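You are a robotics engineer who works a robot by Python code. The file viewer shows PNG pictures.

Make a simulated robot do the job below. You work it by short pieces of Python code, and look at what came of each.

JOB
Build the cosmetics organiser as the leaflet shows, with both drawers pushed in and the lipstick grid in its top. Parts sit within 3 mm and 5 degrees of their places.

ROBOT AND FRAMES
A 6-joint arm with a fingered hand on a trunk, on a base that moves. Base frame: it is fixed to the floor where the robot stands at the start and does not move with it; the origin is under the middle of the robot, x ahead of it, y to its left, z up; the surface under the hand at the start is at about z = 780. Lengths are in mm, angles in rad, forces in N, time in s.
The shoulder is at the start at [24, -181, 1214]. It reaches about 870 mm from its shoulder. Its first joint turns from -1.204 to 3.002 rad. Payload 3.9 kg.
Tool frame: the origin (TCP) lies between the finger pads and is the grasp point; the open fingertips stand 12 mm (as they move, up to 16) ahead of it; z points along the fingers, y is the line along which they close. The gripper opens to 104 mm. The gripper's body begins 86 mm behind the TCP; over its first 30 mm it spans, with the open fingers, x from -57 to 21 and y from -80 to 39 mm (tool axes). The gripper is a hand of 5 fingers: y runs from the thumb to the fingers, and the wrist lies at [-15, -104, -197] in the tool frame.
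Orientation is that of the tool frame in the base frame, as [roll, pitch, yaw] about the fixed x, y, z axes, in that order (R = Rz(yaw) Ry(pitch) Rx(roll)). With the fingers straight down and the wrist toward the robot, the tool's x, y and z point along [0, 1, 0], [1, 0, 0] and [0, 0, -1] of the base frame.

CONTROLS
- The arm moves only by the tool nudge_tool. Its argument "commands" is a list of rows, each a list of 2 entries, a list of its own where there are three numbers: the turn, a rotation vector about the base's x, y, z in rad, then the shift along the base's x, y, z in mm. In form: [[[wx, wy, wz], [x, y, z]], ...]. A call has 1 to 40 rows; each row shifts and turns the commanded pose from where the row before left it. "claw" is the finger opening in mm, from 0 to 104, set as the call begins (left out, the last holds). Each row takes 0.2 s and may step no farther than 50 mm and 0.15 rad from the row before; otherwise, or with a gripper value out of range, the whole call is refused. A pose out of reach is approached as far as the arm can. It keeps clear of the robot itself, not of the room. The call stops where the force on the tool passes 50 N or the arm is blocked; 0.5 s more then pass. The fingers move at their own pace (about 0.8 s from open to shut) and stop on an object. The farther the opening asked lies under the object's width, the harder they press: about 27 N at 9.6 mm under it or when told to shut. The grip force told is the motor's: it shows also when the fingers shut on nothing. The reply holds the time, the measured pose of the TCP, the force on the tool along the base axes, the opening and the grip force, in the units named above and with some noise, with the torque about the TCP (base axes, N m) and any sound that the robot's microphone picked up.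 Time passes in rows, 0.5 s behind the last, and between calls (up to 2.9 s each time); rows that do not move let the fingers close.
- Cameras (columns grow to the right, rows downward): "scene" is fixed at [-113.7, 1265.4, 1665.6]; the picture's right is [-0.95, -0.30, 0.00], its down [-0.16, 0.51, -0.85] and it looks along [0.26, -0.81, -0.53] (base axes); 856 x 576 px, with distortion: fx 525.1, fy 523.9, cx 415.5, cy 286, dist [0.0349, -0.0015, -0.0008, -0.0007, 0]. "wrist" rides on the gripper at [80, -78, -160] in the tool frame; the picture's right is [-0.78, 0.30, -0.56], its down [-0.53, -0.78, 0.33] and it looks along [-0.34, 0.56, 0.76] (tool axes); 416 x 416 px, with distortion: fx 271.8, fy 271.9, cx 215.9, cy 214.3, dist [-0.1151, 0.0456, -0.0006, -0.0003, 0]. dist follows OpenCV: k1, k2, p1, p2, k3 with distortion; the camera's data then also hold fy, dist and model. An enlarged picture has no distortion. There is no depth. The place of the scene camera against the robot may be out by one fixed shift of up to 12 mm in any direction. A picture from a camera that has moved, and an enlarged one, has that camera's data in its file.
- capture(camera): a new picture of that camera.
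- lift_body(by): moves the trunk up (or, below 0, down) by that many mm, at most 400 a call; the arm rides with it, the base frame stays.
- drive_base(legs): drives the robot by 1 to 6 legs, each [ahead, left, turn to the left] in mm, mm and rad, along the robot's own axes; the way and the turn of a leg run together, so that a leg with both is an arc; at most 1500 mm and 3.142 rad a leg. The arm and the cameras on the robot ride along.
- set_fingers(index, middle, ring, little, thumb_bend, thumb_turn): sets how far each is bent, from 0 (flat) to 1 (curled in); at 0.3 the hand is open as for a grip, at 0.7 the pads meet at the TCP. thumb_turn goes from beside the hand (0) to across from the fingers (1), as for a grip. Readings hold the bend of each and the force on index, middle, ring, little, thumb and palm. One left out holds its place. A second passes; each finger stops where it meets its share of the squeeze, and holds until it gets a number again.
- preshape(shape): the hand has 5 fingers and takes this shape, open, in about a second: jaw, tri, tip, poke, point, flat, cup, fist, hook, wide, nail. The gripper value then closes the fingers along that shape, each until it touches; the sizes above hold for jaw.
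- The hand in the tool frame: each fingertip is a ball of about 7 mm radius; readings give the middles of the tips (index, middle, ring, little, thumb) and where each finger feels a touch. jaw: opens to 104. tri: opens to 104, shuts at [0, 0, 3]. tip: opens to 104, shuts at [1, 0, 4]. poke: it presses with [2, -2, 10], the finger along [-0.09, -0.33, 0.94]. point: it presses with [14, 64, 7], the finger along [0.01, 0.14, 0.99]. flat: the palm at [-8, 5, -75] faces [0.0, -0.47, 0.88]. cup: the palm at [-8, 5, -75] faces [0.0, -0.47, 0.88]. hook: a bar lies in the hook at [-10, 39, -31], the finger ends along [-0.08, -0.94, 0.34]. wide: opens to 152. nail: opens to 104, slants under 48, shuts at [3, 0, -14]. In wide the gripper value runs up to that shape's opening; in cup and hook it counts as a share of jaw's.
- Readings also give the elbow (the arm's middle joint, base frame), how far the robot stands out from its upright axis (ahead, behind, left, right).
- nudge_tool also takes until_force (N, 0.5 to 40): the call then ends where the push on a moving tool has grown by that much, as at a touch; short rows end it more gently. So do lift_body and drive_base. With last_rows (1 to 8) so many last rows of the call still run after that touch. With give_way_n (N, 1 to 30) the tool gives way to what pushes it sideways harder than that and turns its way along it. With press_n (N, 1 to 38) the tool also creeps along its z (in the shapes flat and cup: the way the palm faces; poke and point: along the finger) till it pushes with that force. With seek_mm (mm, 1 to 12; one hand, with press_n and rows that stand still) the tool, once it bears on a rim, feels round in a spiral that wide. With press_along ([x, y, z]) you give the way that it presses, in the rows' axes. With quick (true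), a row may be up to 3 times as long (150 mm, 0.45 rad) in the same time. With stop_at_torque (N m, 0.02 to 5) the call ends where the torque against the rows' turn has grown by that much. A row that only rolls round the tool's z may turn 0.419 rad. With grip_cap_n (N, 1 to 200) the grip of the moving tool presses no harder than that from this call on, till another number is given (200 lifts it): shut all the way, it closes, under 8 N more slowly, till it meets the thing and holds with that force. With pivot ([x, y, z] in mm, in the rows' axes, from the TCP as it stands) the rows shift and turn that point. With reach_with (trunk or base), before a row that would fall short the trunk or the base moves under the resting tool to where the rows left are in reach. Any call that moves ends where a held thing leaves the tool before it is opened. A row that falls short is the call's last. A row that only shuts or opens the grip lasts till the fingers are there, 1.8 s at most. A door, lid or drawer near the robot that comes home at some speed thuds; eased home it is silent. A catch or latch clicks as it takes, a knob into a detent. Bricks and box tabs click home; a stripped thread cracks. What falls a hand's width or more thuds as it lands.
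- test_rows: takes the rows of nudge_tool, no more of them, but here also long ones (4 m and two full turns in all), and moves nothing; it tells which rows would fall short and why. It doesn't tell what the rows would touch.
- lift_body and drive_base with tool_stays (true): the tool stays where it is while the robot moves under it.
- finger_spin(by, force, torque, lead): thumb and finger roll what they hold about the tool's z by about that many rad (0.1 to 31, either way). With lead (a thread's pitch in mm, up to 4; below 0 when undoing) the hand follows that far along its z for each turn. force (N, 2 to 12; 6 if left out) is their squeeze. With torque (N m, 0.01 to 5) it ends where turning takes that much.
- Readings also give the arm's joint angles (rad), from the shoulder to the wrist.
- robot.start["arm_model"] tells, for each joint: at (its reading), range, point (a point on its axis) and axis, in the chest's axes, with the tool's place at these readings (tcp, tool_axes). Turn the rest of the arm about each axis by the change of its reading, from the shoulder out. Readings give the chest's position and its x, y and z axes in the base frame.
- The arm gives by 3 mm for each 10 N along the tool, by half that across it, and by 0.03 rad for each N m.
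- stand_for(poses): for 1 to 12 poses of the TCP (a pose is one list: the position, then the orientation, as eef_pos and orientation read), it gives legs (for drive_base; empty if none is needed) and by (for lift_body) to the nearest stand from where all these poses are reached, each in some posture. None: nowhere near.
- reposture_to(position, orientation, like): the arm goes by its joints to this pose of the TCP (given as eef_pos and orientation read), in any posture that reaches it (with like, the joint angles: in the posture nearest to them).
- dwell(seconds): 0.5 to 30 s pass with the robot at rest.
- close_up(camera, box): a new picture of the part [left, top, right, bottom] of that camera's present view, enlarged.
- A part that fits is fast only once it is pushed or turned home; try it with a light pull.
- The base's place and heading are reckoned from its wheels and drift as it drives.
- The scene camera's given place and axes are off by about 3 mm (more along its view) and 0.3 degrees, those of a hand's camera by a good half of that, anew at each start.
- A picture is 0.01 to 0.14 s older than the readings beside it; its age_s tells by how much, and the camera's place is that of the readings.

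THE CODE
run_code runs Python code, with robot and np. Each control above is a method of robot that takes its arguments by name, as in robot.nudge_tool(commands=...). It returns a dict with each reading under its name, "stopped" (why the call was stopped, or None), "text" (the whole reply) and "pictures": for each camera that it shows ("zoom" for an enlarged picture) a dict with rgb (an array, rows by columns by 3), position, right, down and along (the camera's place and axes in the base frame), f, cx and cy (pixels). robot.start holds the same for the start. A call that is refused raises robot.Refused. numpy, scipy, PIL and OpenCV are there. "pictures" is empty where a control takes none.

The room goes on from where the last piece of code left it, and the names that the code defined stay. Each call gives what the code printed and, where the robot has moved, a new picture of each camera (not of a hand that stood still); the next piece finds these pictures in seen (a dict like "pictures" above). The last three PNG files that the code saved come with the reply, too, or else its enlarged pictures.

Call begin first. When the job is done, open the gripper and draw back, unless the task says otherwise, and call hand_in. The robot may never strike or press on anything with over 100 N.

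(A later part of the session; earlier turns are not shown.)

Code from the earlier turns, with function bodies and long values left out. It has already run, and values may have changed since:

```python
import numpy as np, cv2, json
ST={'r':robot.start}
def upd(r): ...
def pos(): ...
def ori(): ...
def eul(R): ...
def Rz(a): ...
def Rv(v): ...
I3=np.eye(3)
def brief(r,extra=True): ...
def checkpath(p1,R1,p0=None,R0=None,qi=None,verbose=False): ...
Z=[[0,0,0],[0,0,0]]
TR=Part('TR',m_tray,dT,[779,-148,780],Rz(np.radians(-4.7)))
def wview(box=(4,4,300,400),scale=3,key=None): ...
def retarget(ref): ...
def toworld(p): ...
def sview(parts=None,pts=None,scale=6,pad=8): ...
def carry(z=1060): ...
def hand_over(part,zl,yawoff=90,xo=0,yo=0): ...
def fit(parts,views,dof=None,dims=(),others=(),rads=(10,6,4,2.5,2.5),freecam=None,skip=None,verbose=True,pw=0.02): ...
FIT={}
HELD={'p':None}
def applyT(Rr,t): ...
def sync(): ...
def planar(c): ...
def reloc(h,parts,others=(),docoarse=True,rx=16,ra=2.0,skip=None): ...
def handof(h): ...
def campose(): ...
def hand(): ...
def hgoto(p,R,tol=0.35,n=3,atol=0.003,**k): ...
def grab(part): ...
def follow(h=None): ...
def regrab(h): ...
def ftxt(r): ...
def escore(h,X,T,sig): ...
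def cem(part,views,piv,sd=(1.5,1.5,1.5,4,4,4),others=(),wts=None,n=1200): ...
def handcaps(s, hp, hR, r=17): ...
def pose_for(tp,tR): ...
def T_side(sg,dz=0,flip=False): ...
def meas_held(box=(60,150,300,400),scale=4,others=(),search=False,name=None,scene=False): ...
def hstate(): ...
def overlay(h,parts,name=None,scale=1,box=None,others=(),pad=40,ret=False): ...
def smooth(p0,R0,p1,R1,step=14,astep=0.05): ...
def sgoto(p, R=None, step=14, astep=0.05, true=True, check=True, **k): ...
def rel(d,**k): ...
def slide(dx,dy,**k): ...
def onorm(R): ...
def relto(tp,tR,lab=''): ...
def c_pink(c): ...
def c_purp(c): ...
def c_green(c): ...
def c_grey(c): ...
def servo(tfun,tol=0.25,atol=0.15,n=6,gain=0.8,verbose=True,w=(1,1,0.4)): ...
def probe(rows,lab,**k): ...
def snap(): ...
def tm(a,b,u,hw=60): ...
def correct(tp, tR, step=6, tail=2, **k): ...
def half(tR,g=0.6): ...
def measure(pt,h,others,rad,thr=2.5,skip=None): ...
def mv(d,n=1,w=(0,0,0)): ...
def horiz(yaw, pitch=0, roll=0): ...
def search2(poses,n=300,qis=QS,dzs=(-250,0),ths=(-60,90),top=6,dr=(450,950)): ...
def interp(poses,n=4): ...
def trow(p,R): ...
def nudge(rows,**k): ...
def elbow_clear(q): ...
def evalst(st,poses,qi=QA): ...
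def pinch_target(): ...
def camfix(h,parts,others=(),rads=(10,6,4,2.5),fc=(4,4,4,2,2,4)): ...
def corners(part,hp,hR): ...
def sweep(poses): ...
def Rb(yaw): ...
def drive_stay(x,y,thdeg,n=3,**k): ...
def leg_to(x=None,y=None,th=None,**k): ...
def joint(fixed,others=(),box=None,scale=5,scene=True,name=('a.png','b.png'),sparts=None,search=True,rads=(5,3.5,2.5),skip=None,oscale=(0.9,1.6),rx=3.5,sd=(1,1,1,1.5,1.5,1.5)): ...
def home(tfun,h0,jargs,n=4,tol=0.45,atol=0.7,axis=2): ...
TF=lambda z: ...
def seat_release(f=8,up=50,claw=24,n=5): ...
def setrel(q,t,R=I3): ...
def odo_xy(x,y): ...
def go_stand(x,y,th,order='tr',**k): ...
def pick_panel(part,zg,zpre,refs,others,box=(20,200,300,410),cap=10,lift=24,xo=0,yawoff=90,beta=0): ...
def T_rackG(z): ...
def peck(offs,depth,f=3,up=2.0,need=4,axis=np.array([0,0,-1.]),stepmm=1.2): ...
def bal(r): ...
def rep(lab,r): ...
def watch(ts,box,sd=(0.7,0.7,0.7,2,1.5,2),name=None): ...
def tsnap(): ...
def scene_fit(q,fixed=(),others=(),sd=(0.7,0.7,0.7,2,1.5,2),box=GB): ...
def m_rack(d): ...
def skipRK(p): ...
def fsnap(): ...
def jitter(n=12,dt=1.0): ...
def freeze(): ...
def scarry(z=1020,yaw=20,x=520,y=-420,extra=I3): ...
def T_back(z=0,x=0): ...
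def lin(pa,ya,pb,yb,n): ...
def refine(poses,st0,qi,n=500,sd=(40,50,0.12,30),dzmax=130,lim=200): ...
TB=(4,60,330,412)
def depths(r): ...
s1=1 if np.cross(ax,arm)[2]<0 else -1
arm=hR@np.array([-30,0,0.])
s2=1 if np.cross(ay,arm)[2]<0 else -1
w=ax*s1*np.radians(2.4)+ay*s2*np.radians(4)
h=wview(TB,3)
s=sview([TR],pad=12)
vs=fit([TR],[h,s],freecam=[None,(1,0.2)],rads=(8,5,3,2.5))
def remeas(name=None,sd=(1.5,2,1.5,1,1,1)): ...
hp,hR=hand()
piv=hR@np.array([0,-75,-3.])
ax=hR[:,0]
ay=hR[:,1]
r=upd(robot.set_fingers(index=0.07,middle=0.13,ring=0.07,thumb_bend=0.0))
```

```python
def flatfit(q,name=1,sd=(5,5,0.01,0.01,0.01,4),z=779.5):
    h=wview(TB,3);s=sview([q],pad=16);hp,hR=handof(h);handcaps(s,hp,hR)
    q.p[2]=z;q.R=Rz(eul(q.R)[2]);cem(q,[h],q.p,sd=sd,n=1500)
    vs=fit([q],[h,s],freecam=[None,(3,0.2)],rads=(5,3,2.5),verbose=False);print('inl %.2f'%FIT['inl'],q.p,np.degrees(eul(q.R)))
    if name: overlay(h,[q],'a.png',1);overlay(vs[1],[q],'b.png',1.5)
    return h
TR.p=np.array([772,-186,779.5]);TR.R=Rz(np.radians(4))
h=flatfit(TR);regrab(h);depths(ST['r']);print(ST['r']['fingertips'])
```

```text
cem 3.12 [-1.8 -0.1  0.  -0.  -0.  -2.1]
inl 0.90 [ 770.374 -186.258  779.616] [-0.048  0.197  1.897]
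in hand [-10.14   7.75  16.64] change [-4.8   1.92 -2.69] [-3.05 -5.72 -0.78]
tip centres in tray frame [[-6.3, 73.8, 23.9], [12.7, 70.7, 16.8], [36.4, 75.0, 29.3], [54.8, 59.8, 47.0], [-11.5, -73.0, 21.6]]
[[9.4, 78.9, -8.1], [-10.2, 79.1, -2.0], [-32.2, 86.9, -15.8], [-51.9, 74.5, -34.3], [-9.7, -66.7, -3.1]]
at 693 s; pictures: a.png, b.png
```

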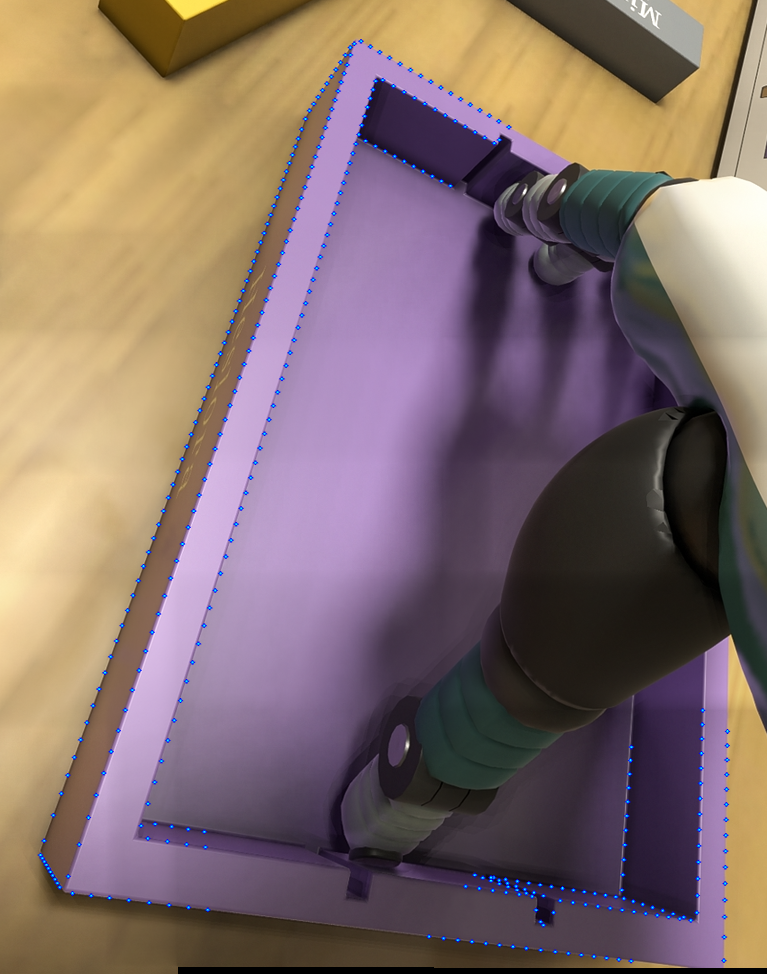

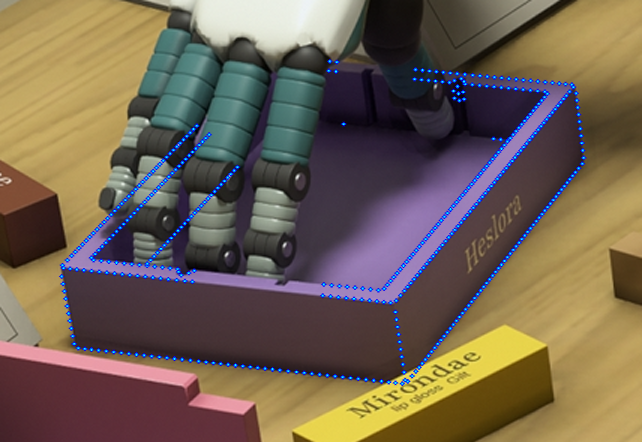

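```python
r=nudge(mv([0,0,1.5],2)+[Z]);rep('up',r)
r=upd(robot.set_fingers(index=0.02,middle=0.10,ring=0.03));rep('spread',r);print(r['touch'],r['force'])
remeas(1,sd=(2,2.5,2,1.5,1.5,2))
```

```text
up ff [1.3, 0.1, 2.1, 0.0, 2.2] y [80.8, 83.4, 87.4, 74.5, -66.1] z [-9.3, -4.3] -3.0 bal -50.7 gap 132.8 [0.13, 0.15, 0.09, 0.01, 0.09, 1.0]
spread ff [0.0, 3.4, 1.4, 0.1, 3.4] y [81.0, 88.9, 93.8, 74.5, -66.8] z [-9.0, -5.2] -3.1 bal -81.9 gap 132.9 [0.13, 0.12, 0.04, 0.01, 0.15, 1.0]
[None, [-9.0, 96.4, -1.1], [-27.9, 101.9, -19.4], None, [-6.7, -74.5, -0.3]] [-0.4, -1.9, 0.9]
cem 2.85 [ 2.4  4.  -0.5  0.8 -0.8  7. ]
inl 0.90 in hand [-11.72  11.87  16.62] change [-1.58  4.12 -0.02] [ 0.1  -0.22 -6.85]
tip centres in tray frame [[1.1, 72.5, 24.6], [21.9, 74.5, 19.6], [44.3, 73.5, 34.7], [59.0, 49.5, 46.9], [-31.2, -72.2, 22.6]]
[ 771.246 -182.36   779.704] [-0.067  0.124  8.884]
at 696 s; pictures: scene, wrist, a.png, b.png
```

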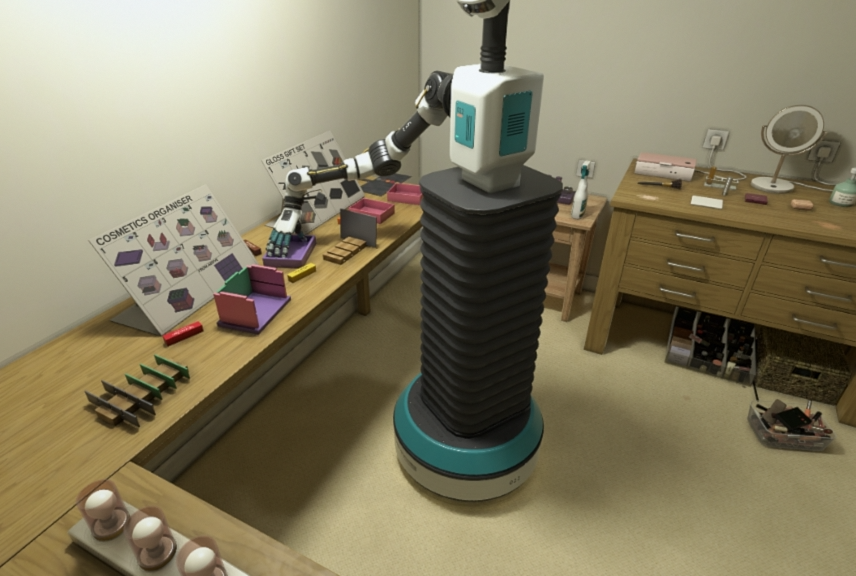

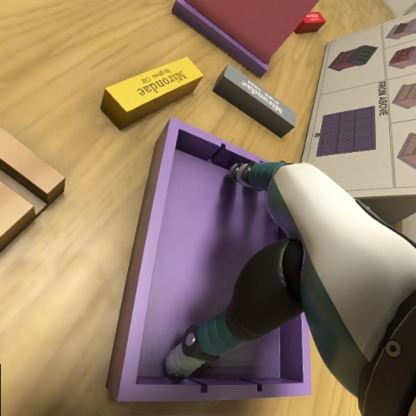

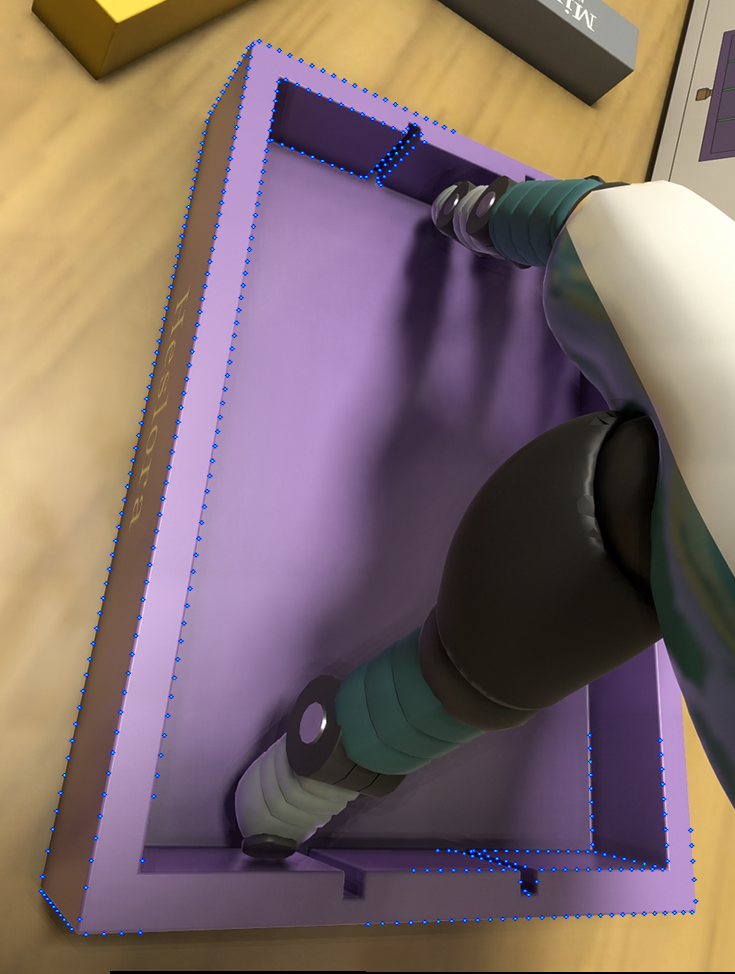

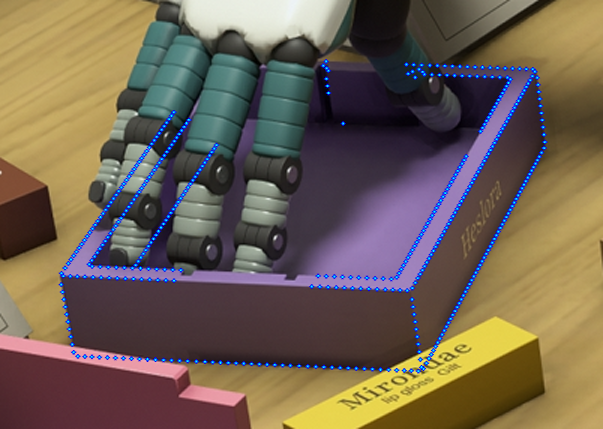

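```python
r=nudge(mv([0,0,5],3)+[Z]*3,claw=118);rep('rel',r);HELD['p']=None
r=nudge(smooth(np.zeros(3),I3,[0,0,24],I3,6)+[Z]*2);rep('up',r);print(r['shape'],r['fingertips'],r['mean force'])
h=flatfit(TR,sd=(4,4,0.01,0.01,0.01,3))
p,R=hand_over(TR,40,90);print(checkpath(p,R,verbose=True)[0])
```

```text
rel ff [0.1, 0.8, 0.0, 0.0, 0.0] y [64.4, 66.4, 66.7, 63.5, -65.9] z [-0.3, -0.2] -1.6 bal -7.2 gap 115.1 [0.25, 0.26, 0.25, 0.22, 0.07, 0.97]
up ff [0.0, 0.1, 0.0, 0.1, 0.0] y [66.6, 66.1, 66.7, 63.5, -67.4] z [-1.2, 0.7] -2.1 bal -5.4 gap 113.3 [0.24, 0.26, 0.25, 0.22, 0.1, 0.97]
wide [[5.1, 66.6, -1.2], [-10.4, 66.1, 0.7], [-28.9, 66.7, -4.1], [-42.8, 63.5, -24.1], [0.3, -67.4, -2.1]] [0.05, -0.27, 0.09]
cem 3.17 [ 0.9 -1.   0.   0.1 -0.   0.2]
inl 0.92 [ 772.422 -183.422  779.265] [0.066 0.268 9.151]
path margin 0.66 err 0.0 dq 0.14 sig 42 [ 0.455  0.678  0.     0.894  1.244 -1.35  -1.44 ]
True
at 699 s; pictures: scene, wrist, a.png, b.png
```

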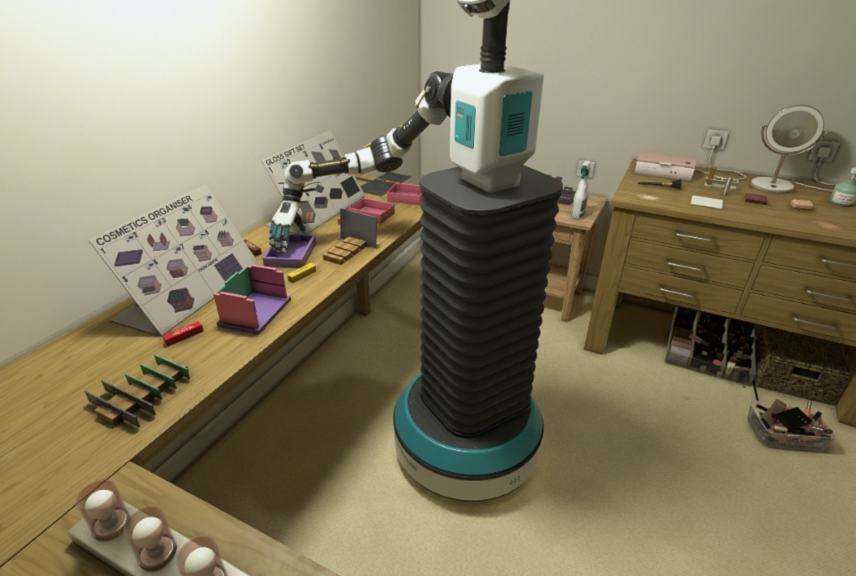

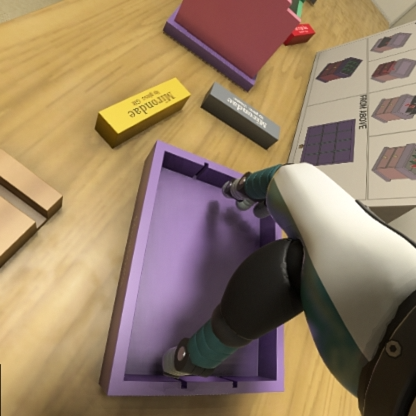

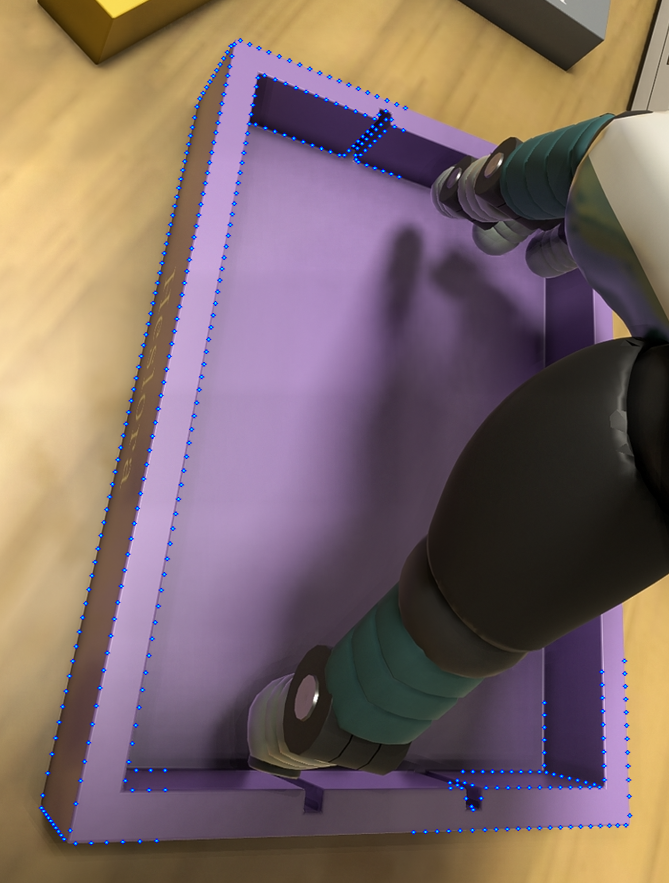

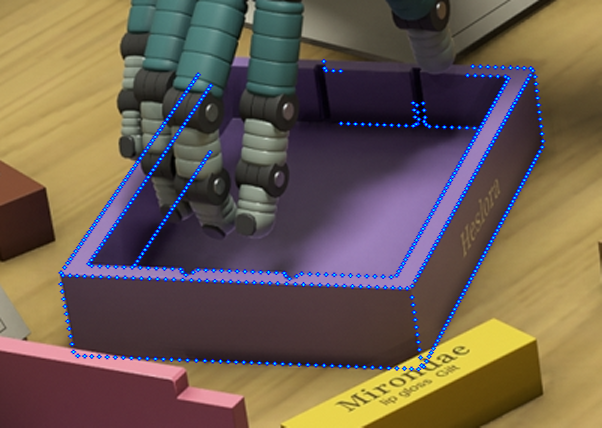

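```python
r=nudge(smooth(np.zeros(3),I3,[0,0,12],I3,6))
r=upd(robot.preshape(shape='wide'));r=nudge([Z]*4,claw=120);print(r['fingertips'])
def hp_in(z):
    p,R=hand_over(TR,z,88,xo=-2,yo=-2);return p,Rv(R[:,1]*s2*np.radians(3))@R
p,R=hp_in(42);sgoto(p,R,step=8,astep=0.04);upd(robot.dwell(seconds=0.5))
h=flatfit(TR,sd=(2,2,0.01,0.01,0.01,1));hp,hR=handof(h);p,R=hp_in(19)
r=nudge(smooth(hp,hR,p,R,4)+[Z],until_force=3);brief(r,False);rep('in',r)
r=nudge([Z]*3,claw=140);rep('140',r);print(r['touch'],r['force'])
h=flatfit(TR,sd=(2,3,0.01,0.01,0.01,1.5));grab(TR);regrab(h);depths(r)
```

```text
[[6.3, 65.7, -1.9], [-11.0, 67.6, -1.3], [-27.9, 66.6, -4.4], [-42.6, 64.5, -23.3], [0.3, -66.6, -3.0]]
cem 2.97 [ 1.1 -1.6 -0.  -0.1  0.  -0.2]
inl 0.87 [ 773.309 -185.035  779.598] [-0.262 -0.072  9.012]
t 708.6 pos [ 768.8 -189.5  800.7] ori [ 179.8   -2.8 -172.7] F [0.2, -0.7, 0.5] M [-0.02, -0.02, -0.01] gap 122.0 gf 0.1 stop None
in ff [0.0, 0.0, 0.0, 0.1, 0.0] y [65.7, 67.6, 66.6, 64.9, -66.6] z [-1.9, -1.3] -3.0 bal -4.3 gap 122.0 [0.27, 0.26, 0.25, 0.2, 0.02, 0.98]
140 ff [0.0, 2.8, 0.1, 0.1, 3.6] y [75.4, 73.6, 76.8, 71.7, -71.9] z [-8.3, -7.7] -6.2 bal -38.7 gap 141.9 [0.2, 0.22, 0.18, 0.08, 0.07, 1.0]
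[None, [-11.4, 82.8, -14.1], None, None, [3.3, -81.5, -5.4]] [-0.9, 0.5, 0.8]
cem 3.07 [ 2.  -0.6  0.1  0.  -0.1  1.5]
inl 0.90 [ 775.406 -185.438  780.397] [-0.008  0.338 10.448]
in hand [-5.43  0.23 18.87] change [-0. -0.  0.] [ 0. -0.  0.]
tip centres in tray frame [[-6.0, 75.4, 28.5], [10.8, 72.6, 27.1], [28.7, 74.6, 30.7], [45.5, 68.3, 48.3], [-9.2, -72.0, 24.5]]
at 710 s; pictures: scene, wrist, a.png, b.png
```

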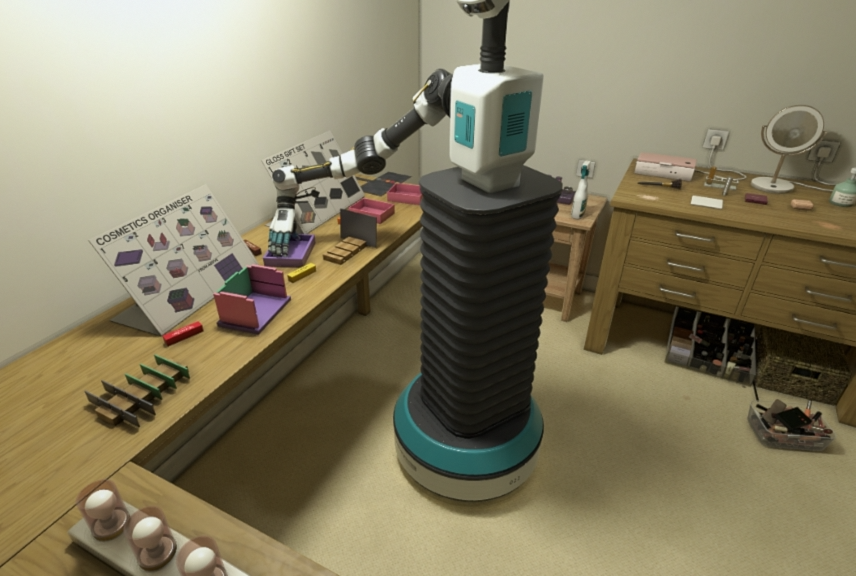

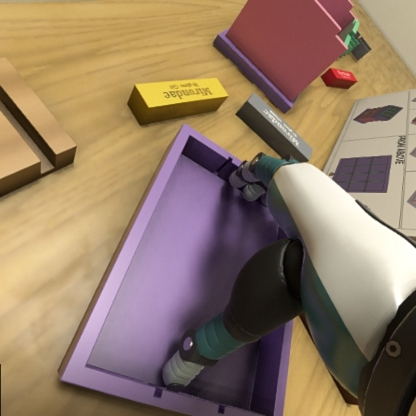

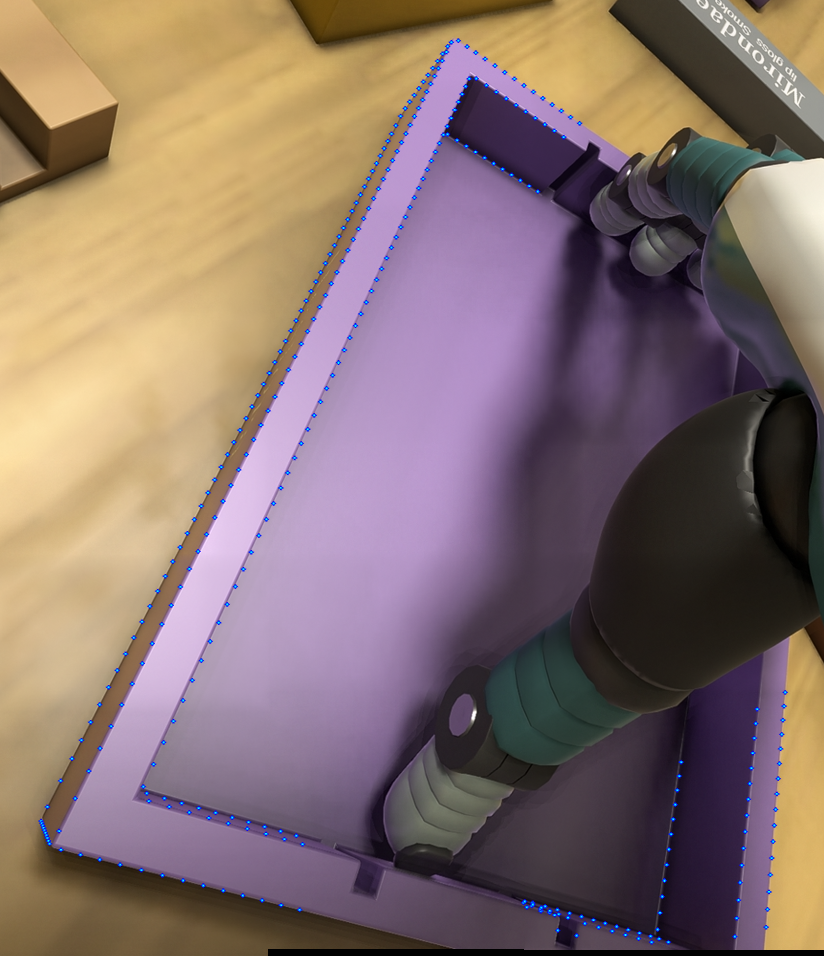

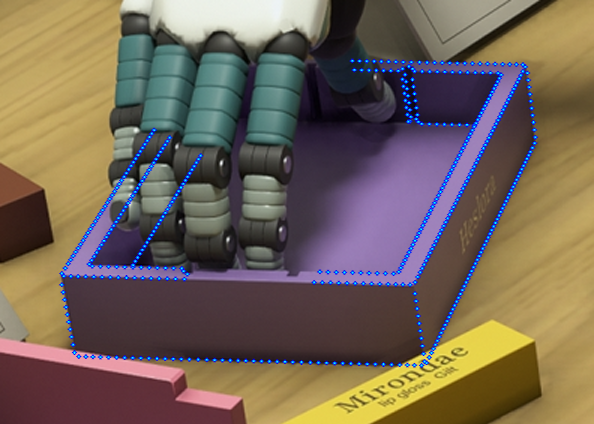

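```python
hp,hR=hand();piv=hR@np.array([0,-75,-5.])
r=nudge(mv([0,0,-2.5],6,hR[:,0]*s1*np.radians(1.8))+[Z]*2,pivot=[float(a) for a in piv]);rep('tip',r);print(r['mean force'])
r=nudge([Z]*3,claw=152);rep('152',r);print(r['touch'],r['force'])
r=upd(robot.set_fingers(little=0.03));rep('frozen',r);print(r['touch'],r['force'],r['fingertips'])
h=flatfit(TR,sd=(2,4,1,1,1,1.5));regrab(h);depths(r)
```

```text
tip ff [0.8, 4.3, 0.0, 0.1, 6.0] y [75.3, 73.6, 76.8, 71.7, -72.5] z [-8.3, -7.7] -6.2 bal -43.7 gap 139.9 [0.2, 0.22, 0.18, 0.08, 0.04, 1.0]
Traceback (most recent call last):
  File "code130", line 3, in <module>
    r=nudge(mv([0,0,-2.5],6,hR[:,0]*s1*np.radians(1.8))+[Z]*2,pivot=[float(a) for a in piv]);rep('tip',r);print(r['mean force'])
                                                                                                                ~^^^^^^^^^^^^^^
KeyError: 'mean force'
at 711 s; pictures: scene, wrist
```

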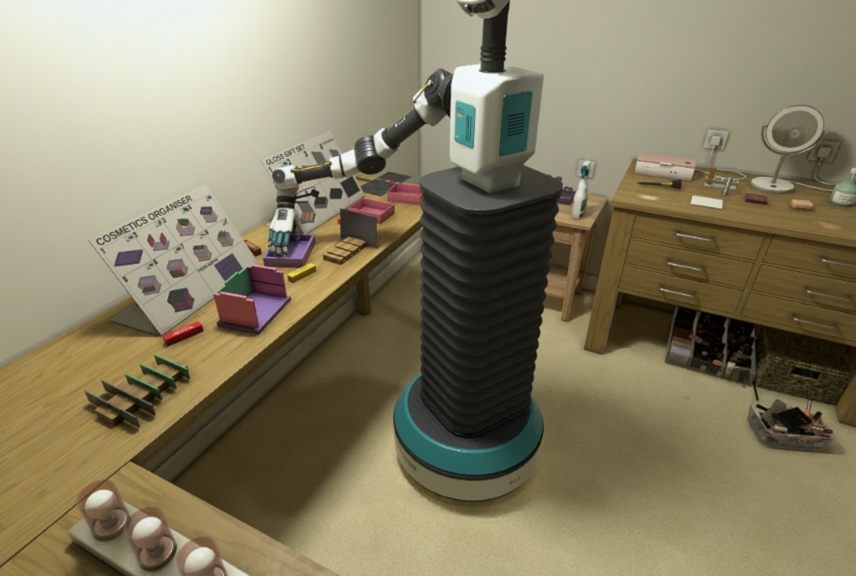

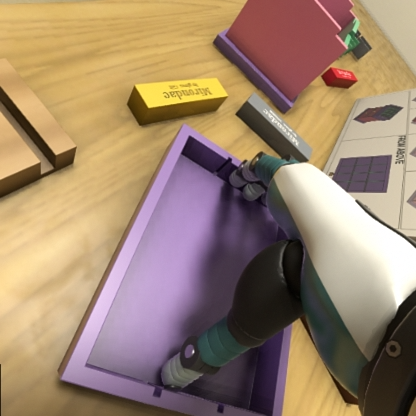

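```python
print(r['text']);print(r['stopped'])
h=flatfit(TR,sd=(2,3,1,1,1,1.5),name=None);regrab(h);depths(r)
```

```text
clock: 711.0
eef_pos: [768.8, -189.3, 800.9]
orientation: [3.135, -0.05, -3.017]
force: [-0.5, 0.8, 0.6]
moment: [0.11, 0.04, -0.06]
finger_gap: 139.9
grasp_force: 0.0
shape: wide
bend: [0.2, 0.22, 0.18, 0.08, 0.04, 1.0]
finger forces: [0.8, 4.3, 0.0, 0.1, 6.0, 0.0]
fingertips: [[6.6, 75.3, -8.3], [-10.6, 73.6, -7.7], [-28.2, 76.8, -12.0], [-44.5, 71.7, -30.5], [-0.2, -72.5, -6.2]]
touch: [[7.1, 82.1, -9.5], [-10.5, 82.8, -14.7], -, -, [3.6, -82.3, -4.0]]
joint angles: [0.503, 0.658, 0.0, 0.77, 1.237, -1.346, -1.471]
elbow: [509.2, -323.9, 1110.2]
joints allow a turn about the tool's z of: [3.316, 0.0]
trunk travel left (down, up): [-429.0, 28.0]
robot x, y, heading: [126.0, -177.6, 0.803]
stands out: [531.0, 315.0, 284.0, 632.0]
chest position: [104.5, -197.7, 1326.9]
chest axes: [[0.6954, 0.7187, -0.0036], [-0.7187, 0.6954, 0.0038], [0.0052, 0.0, 1.0]]
stopped in row 2: the held thing left the tool; the commanded pose is now the measured one
stopped in row 2: the held thing left the tool; the commanded pose is now the measured one
cem 3.17 [-0.5 -0.9 -0.5  0.2 -0.4  0.2]
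inl 0.90 [ 774.546 -186.611  779.266] [-0.219  0.065 10.386]
in hand [-5.13  0.58 19.52] change [0.3  0.35 0.65] [ 0.05 -0.22  0.17]
tip centres in tray frame [[-6.0, 74.8, 29.3], [11.0, 72.2, 27.8], [28.9, 74.3, 31.3], [45.8, 68.0, 48.9], [-7.9, -73.1, 25.0]]
at 711 s; pictures: 2280_zoom.png, 2281_zoom.png, 2282_zoom.png
```

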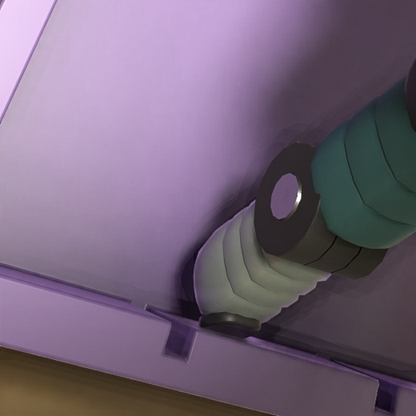

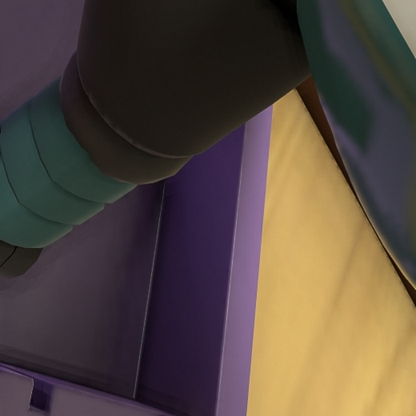

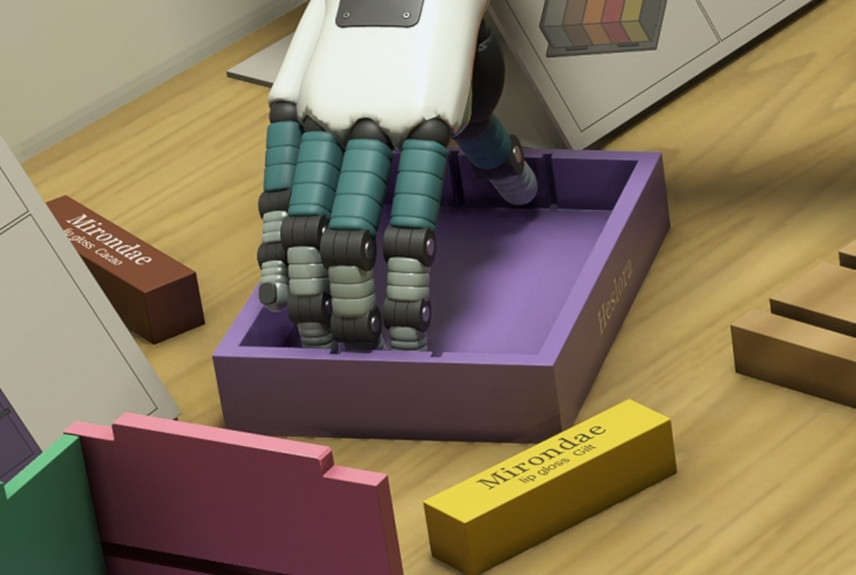

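```python
r=nudge([Z]*3,claw=133);rep('133',r)
hp,hR=hand();piv=hR@np.array([0,-75,-5.])
r=nudge(mv([0,0,-2.8],6,hR[:,0]*s1*np.radians(1.5))+[Z]*2,pivot=[float(a) for a in piv]);rep('tip',r);print(r['stopped'],r['force'],r['touch'])
if not r['stopped']:
    r=nudge([Z]*3,claw=152);rep('152',r);print(r['touch'],r['force'],r['stopped'])
    r=upd(robot.set_fingers(little=0.03));rep('frozen',r);print(r['touch'],r['force'],r['fingertips'])
h=flatfit(TR,sd=(2,4,1,1,1,1.5));regrab(h);depths(r)
```

```text
133 ff [0.0, 0.1, 0.0, 0.0, 0.0] y [68.6, 71.1, 74.6, 69.3, -63.2] z [-4.4, -3.5] -1.4 bal -1.2 gap 128.9 [0.25, 0.23, 0.2, 0.13, 0.03, 1.0]
tip ff [0.0, 10.7, 0.1, 0.1, 4.8] y [72.9, 73.4, 74.6, 69.3, -72.9] z [-6.0, -5.1] -6.3 bal -124.7 gap 136.6 [0.21, 0.22, 0.2, 0.13, 0.04, 1.0]
None [-0.7, -1.5, 5.4] [None, [-11.4, 83.1, -16.0], None, None, [4.4, -82.2, -5.2]]
152 ff [14.6, 18.9, 5.2, 0.0, 36.3] y [80.3, 82.0, 85.5, 77.9, -67.1] z [-12.6, -13.5] -5.3 bal -45.4 gap 148.5 [0.16, 0.17, 0.11, 0.0, 0.15, 1.0]
[[10.4, 86.4, -8.7], [-7.8, 88.7, -13.4], [-22.9, 90.5, -16.9], None, [-5.3, -77.7, -4.2]] [2.2, -0.4, -0.4] None
frozen ff [6.5, 5.4, 1.9, 0.1, 14.4] y [81.6, 84.4, 86.8, 76.7, -66.3] z [-13.9, -12.9] -3.1 bal -25.4 gap 134.0 [0.14, 0.16, 0.1, 0.0, 0.16, 1.0]
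[[11.1, 89.0, -9.1], [-6.3, 90.7, -13.8], [-22.9, 93.1, -13.7], None, [-2.8, -75.2, -3.2]] [-1.2, 1.1, 1.9] [[7.2, 81.6, -13.9], [-10.2, 84.4, -12.9], [-26.7, 86.8, -17.8], [-52.7, 76.7, -36.6], [-2.8, -66.3, -3.1]]
cem 3.05 [ 0.6  9.2 -0.3 -0.3  0.1  3.4]
inl 0.86 [ 774.954 -177.523  779.871] [-0.181  0.115 13.676]
in hand [-5.79  8.02 17.28] change [-0.66  7.45 -2.24] [-0.22  0.2  -3.49]
tip centres in tray frame [[-2.8, 74.2, 32.2], [14.7, 75.0, 30.4], [31.6, 75.4, 34.5], [57.1, 62.1, 52.0], [-10.8, -73.7, 20.1]]
at 718 s; pictures: scene, wrist, a.png, b.png
```

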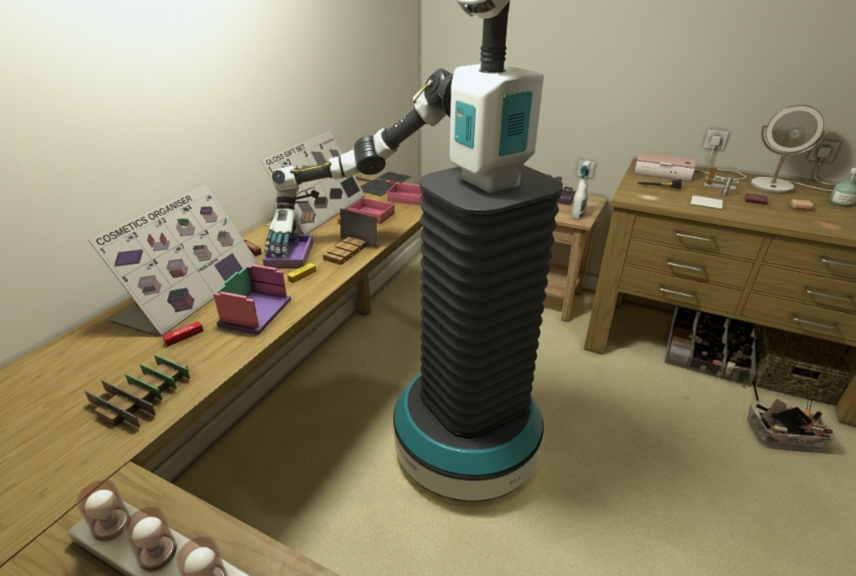

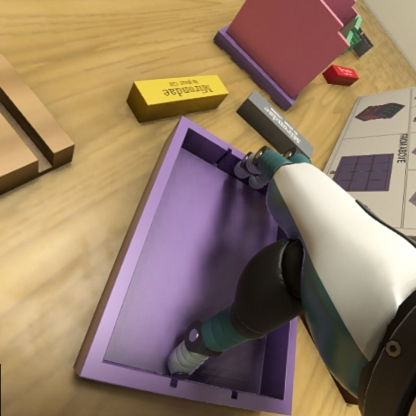

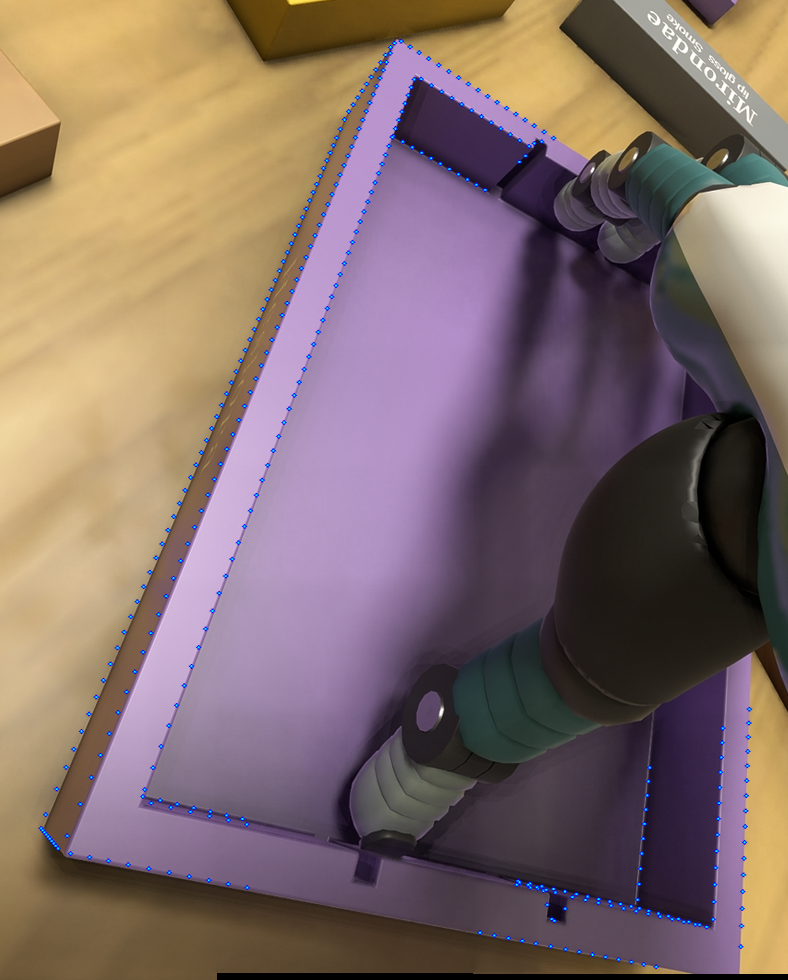

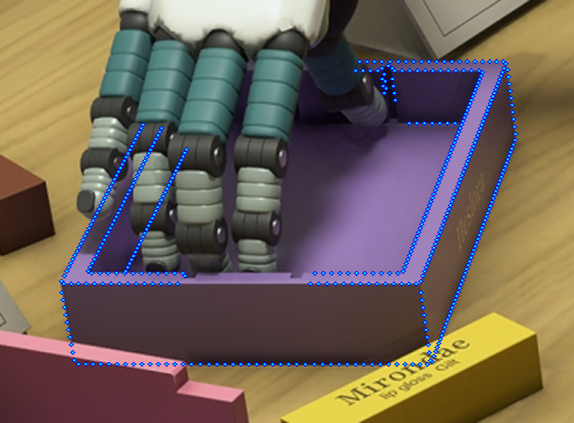

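```python
hp,hR=hand();piv=hR@np.array([-3,-75,-3.]);print(np.degrees(eul(ori())),s1)
for i in range(3):
    r=nudge(mv([0,0,0],3,hR[:,0]*s1*np.radians(1.1))+[Z]*3,pivot=[float(a) for a in piv]);rep('tip',r);print(r['stopped'],r.get('mean force'),r['touch'],np.degrees(eul(ori())).round(1),pos())
h=flatfit(TR,sd=(2,2,1,1,1,1.5));regrab(h);depths(r)
```

```text
[ 179.909   -2.693 -173.091] 1
tip ff [6.2, 8.3, 1.8, 0.1, 15.6] y [82.8, 84.4, 86.9, 77.6, -65.9] z [-13.3, -12.9] -3.8 bal -50.3 gap 133.9 [0.14, 0.15, 0.1, 0.0, 0.16, 1.0]
None [0.73, -0.28, 5.49] [[11.4, 89.6, -9.1], [-7.2, 90.9, -16.3], [-23.1, 94.0, -15.3], None, [-5.3, -74.2, -1.6]] [-179.    -2.6 -173.1] [ 770.3 -188.2  797.3]
tip ff [5.3, 7.4, 3.1, 0.1, 14.1] y [82.8, 84.4, 87.9, 76.2, -65.9] z [-13.3, -12.9] -3.8 bal -85.4 gap 133.7 [0.14, 0.15, 0.09, 0.01, 0.16, 1.0]
None [0.71, -1.75, 8.78] [[11.6, 89.4, -11.0], [-9.8, 92.1, -23.1], [-23.6, 93.3, -14.7], None, [-6.1, -73.8, -1.2]] [-177.8   -2.9 -173.1] [ 770.1 -188.7  795.6]
tip ff [5.0, 7.7, 3.8, 0.1, 14.3] y [82.8, 84.4, 87.9, 76.1, -63.6] z [-13.3, -12.9] -2.7 bal -90.3 gap 133.7 [0.13, 0.15, 0.09, 0.0, 0.15, 1.0]
None [0.21, -1.61, 9.24] [[10.6, 89.8, -10.0], [-9.0, 92.0, -25.8], [-23.7, 95.0, -14.7], None, [-7.7, -73.4, -1.3]] [-177.    -2.8 -173.2] [ 771.2 -189.5  795.8]
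cem 3.13 [ 0.1 -1.4 -0.4 -0.3 -0.1  0.9]
inl 0.89 [ 775.15  -178.523  778.98 ] [-0.043  0.329 14.645]
in hand [-6.38 10.64 14.27] change [-0.59  2.62 -3.01] [-3.28  0.09 -1.03]
tip centres in tray frame [[-2.3, 74.5, 24.3], [15.0, 73.7, 23.1], [33.1, 75.1, 28.5], [55.8, 61.0, 45.0], [-11.5, -72.4, 20.9]]
at 722 s; pictures: scene, wrist, a.png, b.png
```

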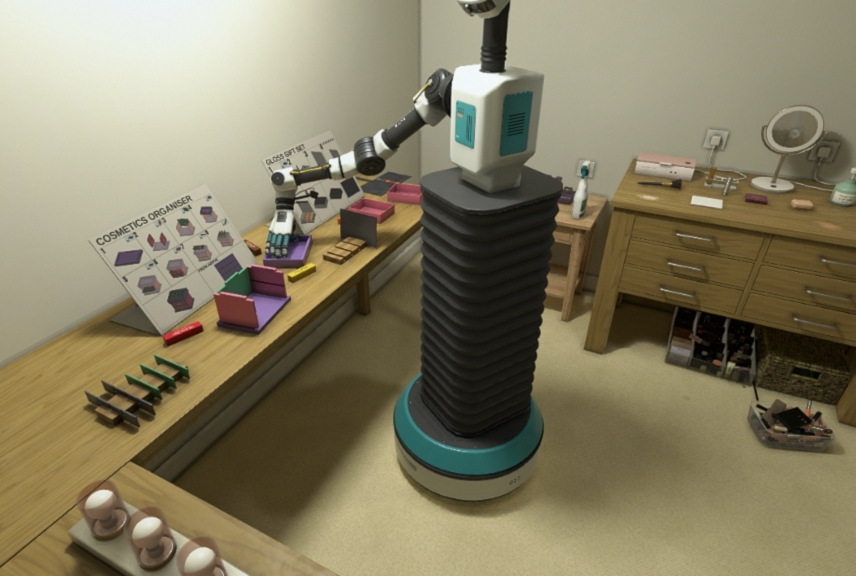

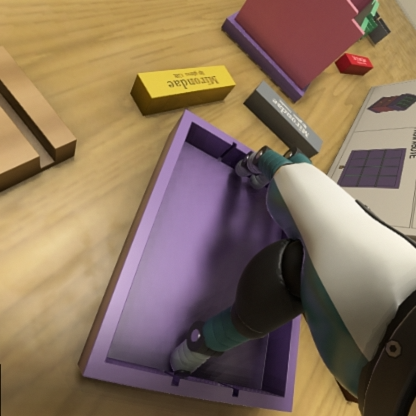

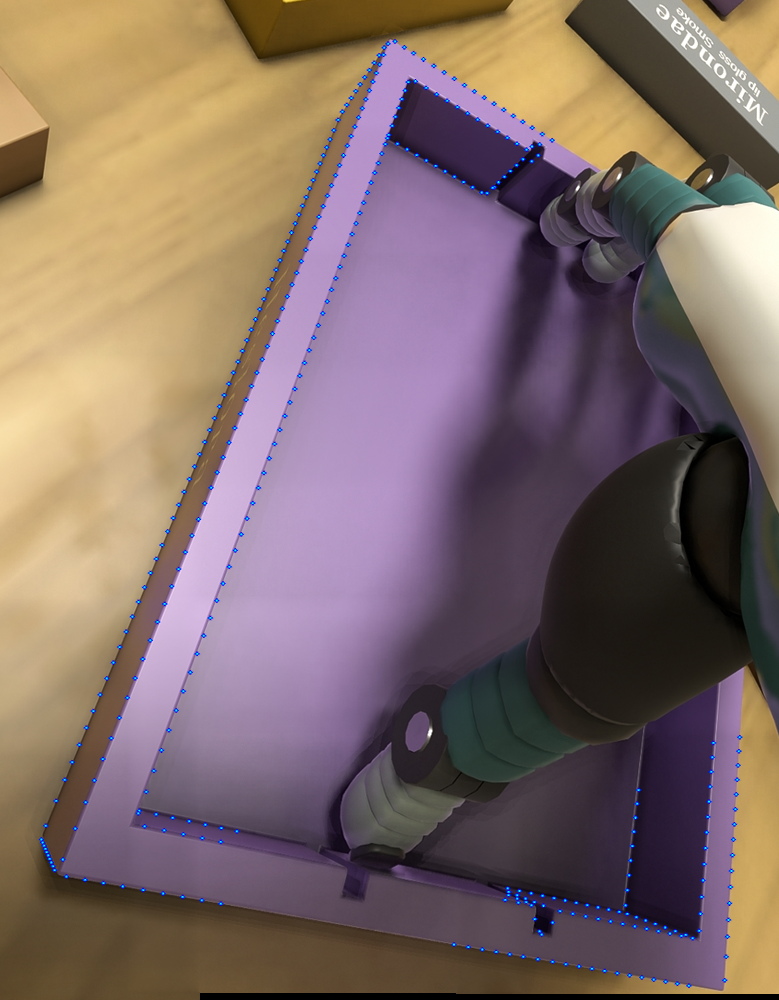

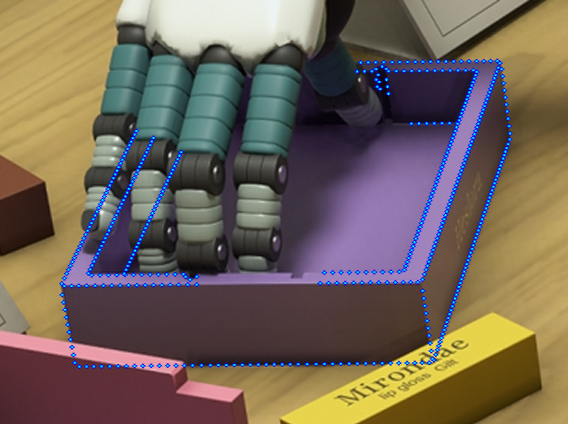

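```python
r=nudge(mv([0,0,11],8)+[Z]*3);rep('lift',r);print(r['stopped'],r.get('mean force'),r['touch'])
remeas(None,sd=(1,1,1.5,1,1,1))
r=nudge(mv([0,0,12])+mv([0,0,-12])+mv([0,0,12])+mv([0,0,-12])+[Z]+mv([0,12,0])+mv([0,-12,0])+mv([-10,0,0])+mv([10,0,0])+[Z]*3);rep('shake',r);print(r['stopped'],r.get('mean force'),r['touch'])
remeas(1,sd=(1,1,1,1,1,1))
```

```text
lift ff [4.4, 2.0, 3.0, 0.0, 9.8] y [82.8, 84.4, 87.9, 76.6, -65.0] z [-13.3, -12.9] -2.3 bal -42.2 gap 133.7 [0.14, 0.15, 0.09, 0.0, 0.14, 1.0]
None [0.0, -0.1, -3.19] [[10.7, 90.3, -9.4], [-9.5, 91.8, -22.1], [-24.5, 94.6, -15.1], None, [-8.3, -72.6, -1.2]]
cem 3.09 [-0.  -1.2 -1.7 -1.1 -1.   0.9]
inl 0.90 in hand [-6.59  9.92 15.96] change [-0.21 -0.73  1.69] [ 1.13 -0.77 -0.76]
tip centres in tray frame [[-1.0, 74.8, 27.5], [16.3, 73.8, 26.1], [34.5, 74.8, 31.4], [58.9, 60.3, 47.4], [-13.2, -73.1, 20.9]]
[ 774.829 -178.939  783.727] [-2.461  0.162 15.762]
shake ff [4.4, 2.0, 3.1, 0.0, 10.2] y [82.8, 86.2, 88.9, 76.6, -64.4] z [-14.3, -15.2] -3.6 bal -27.4 gap 133.9 [0.14, 0.14, 0.08, 0.0, 0.13, 1.0]
None [-0.5, 0.02, -1.11] [[12.0, 88.8, -8.7], [-7.8, 93.1, -18.2], [-25.1, 95.6, -16.8], None, [-10.3, -73.4, -1.1]]
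cem 3.08 [-2.6 -1.5 -1.4 -1.3 -0.5  1.8]
inl 0.89 in hand [-4.04  8.87 17.42] change [ 2.55 -1.04  1.46] [ 1.15 -0.16 -1.91]
tip centres in tray frame [[3.8, 75.0, 31.2], [20.7, 75.3, 31.1], [41.0, 74.4, 33.8], [63.6, 57.9, 49.9], [-11.2, -72.1, 22.1]]
[ 770.268 -179.283  783.312] [-2.914  0.31  17.648]
at 726 s; pictures: scene, wrist, a.png, b.png
```

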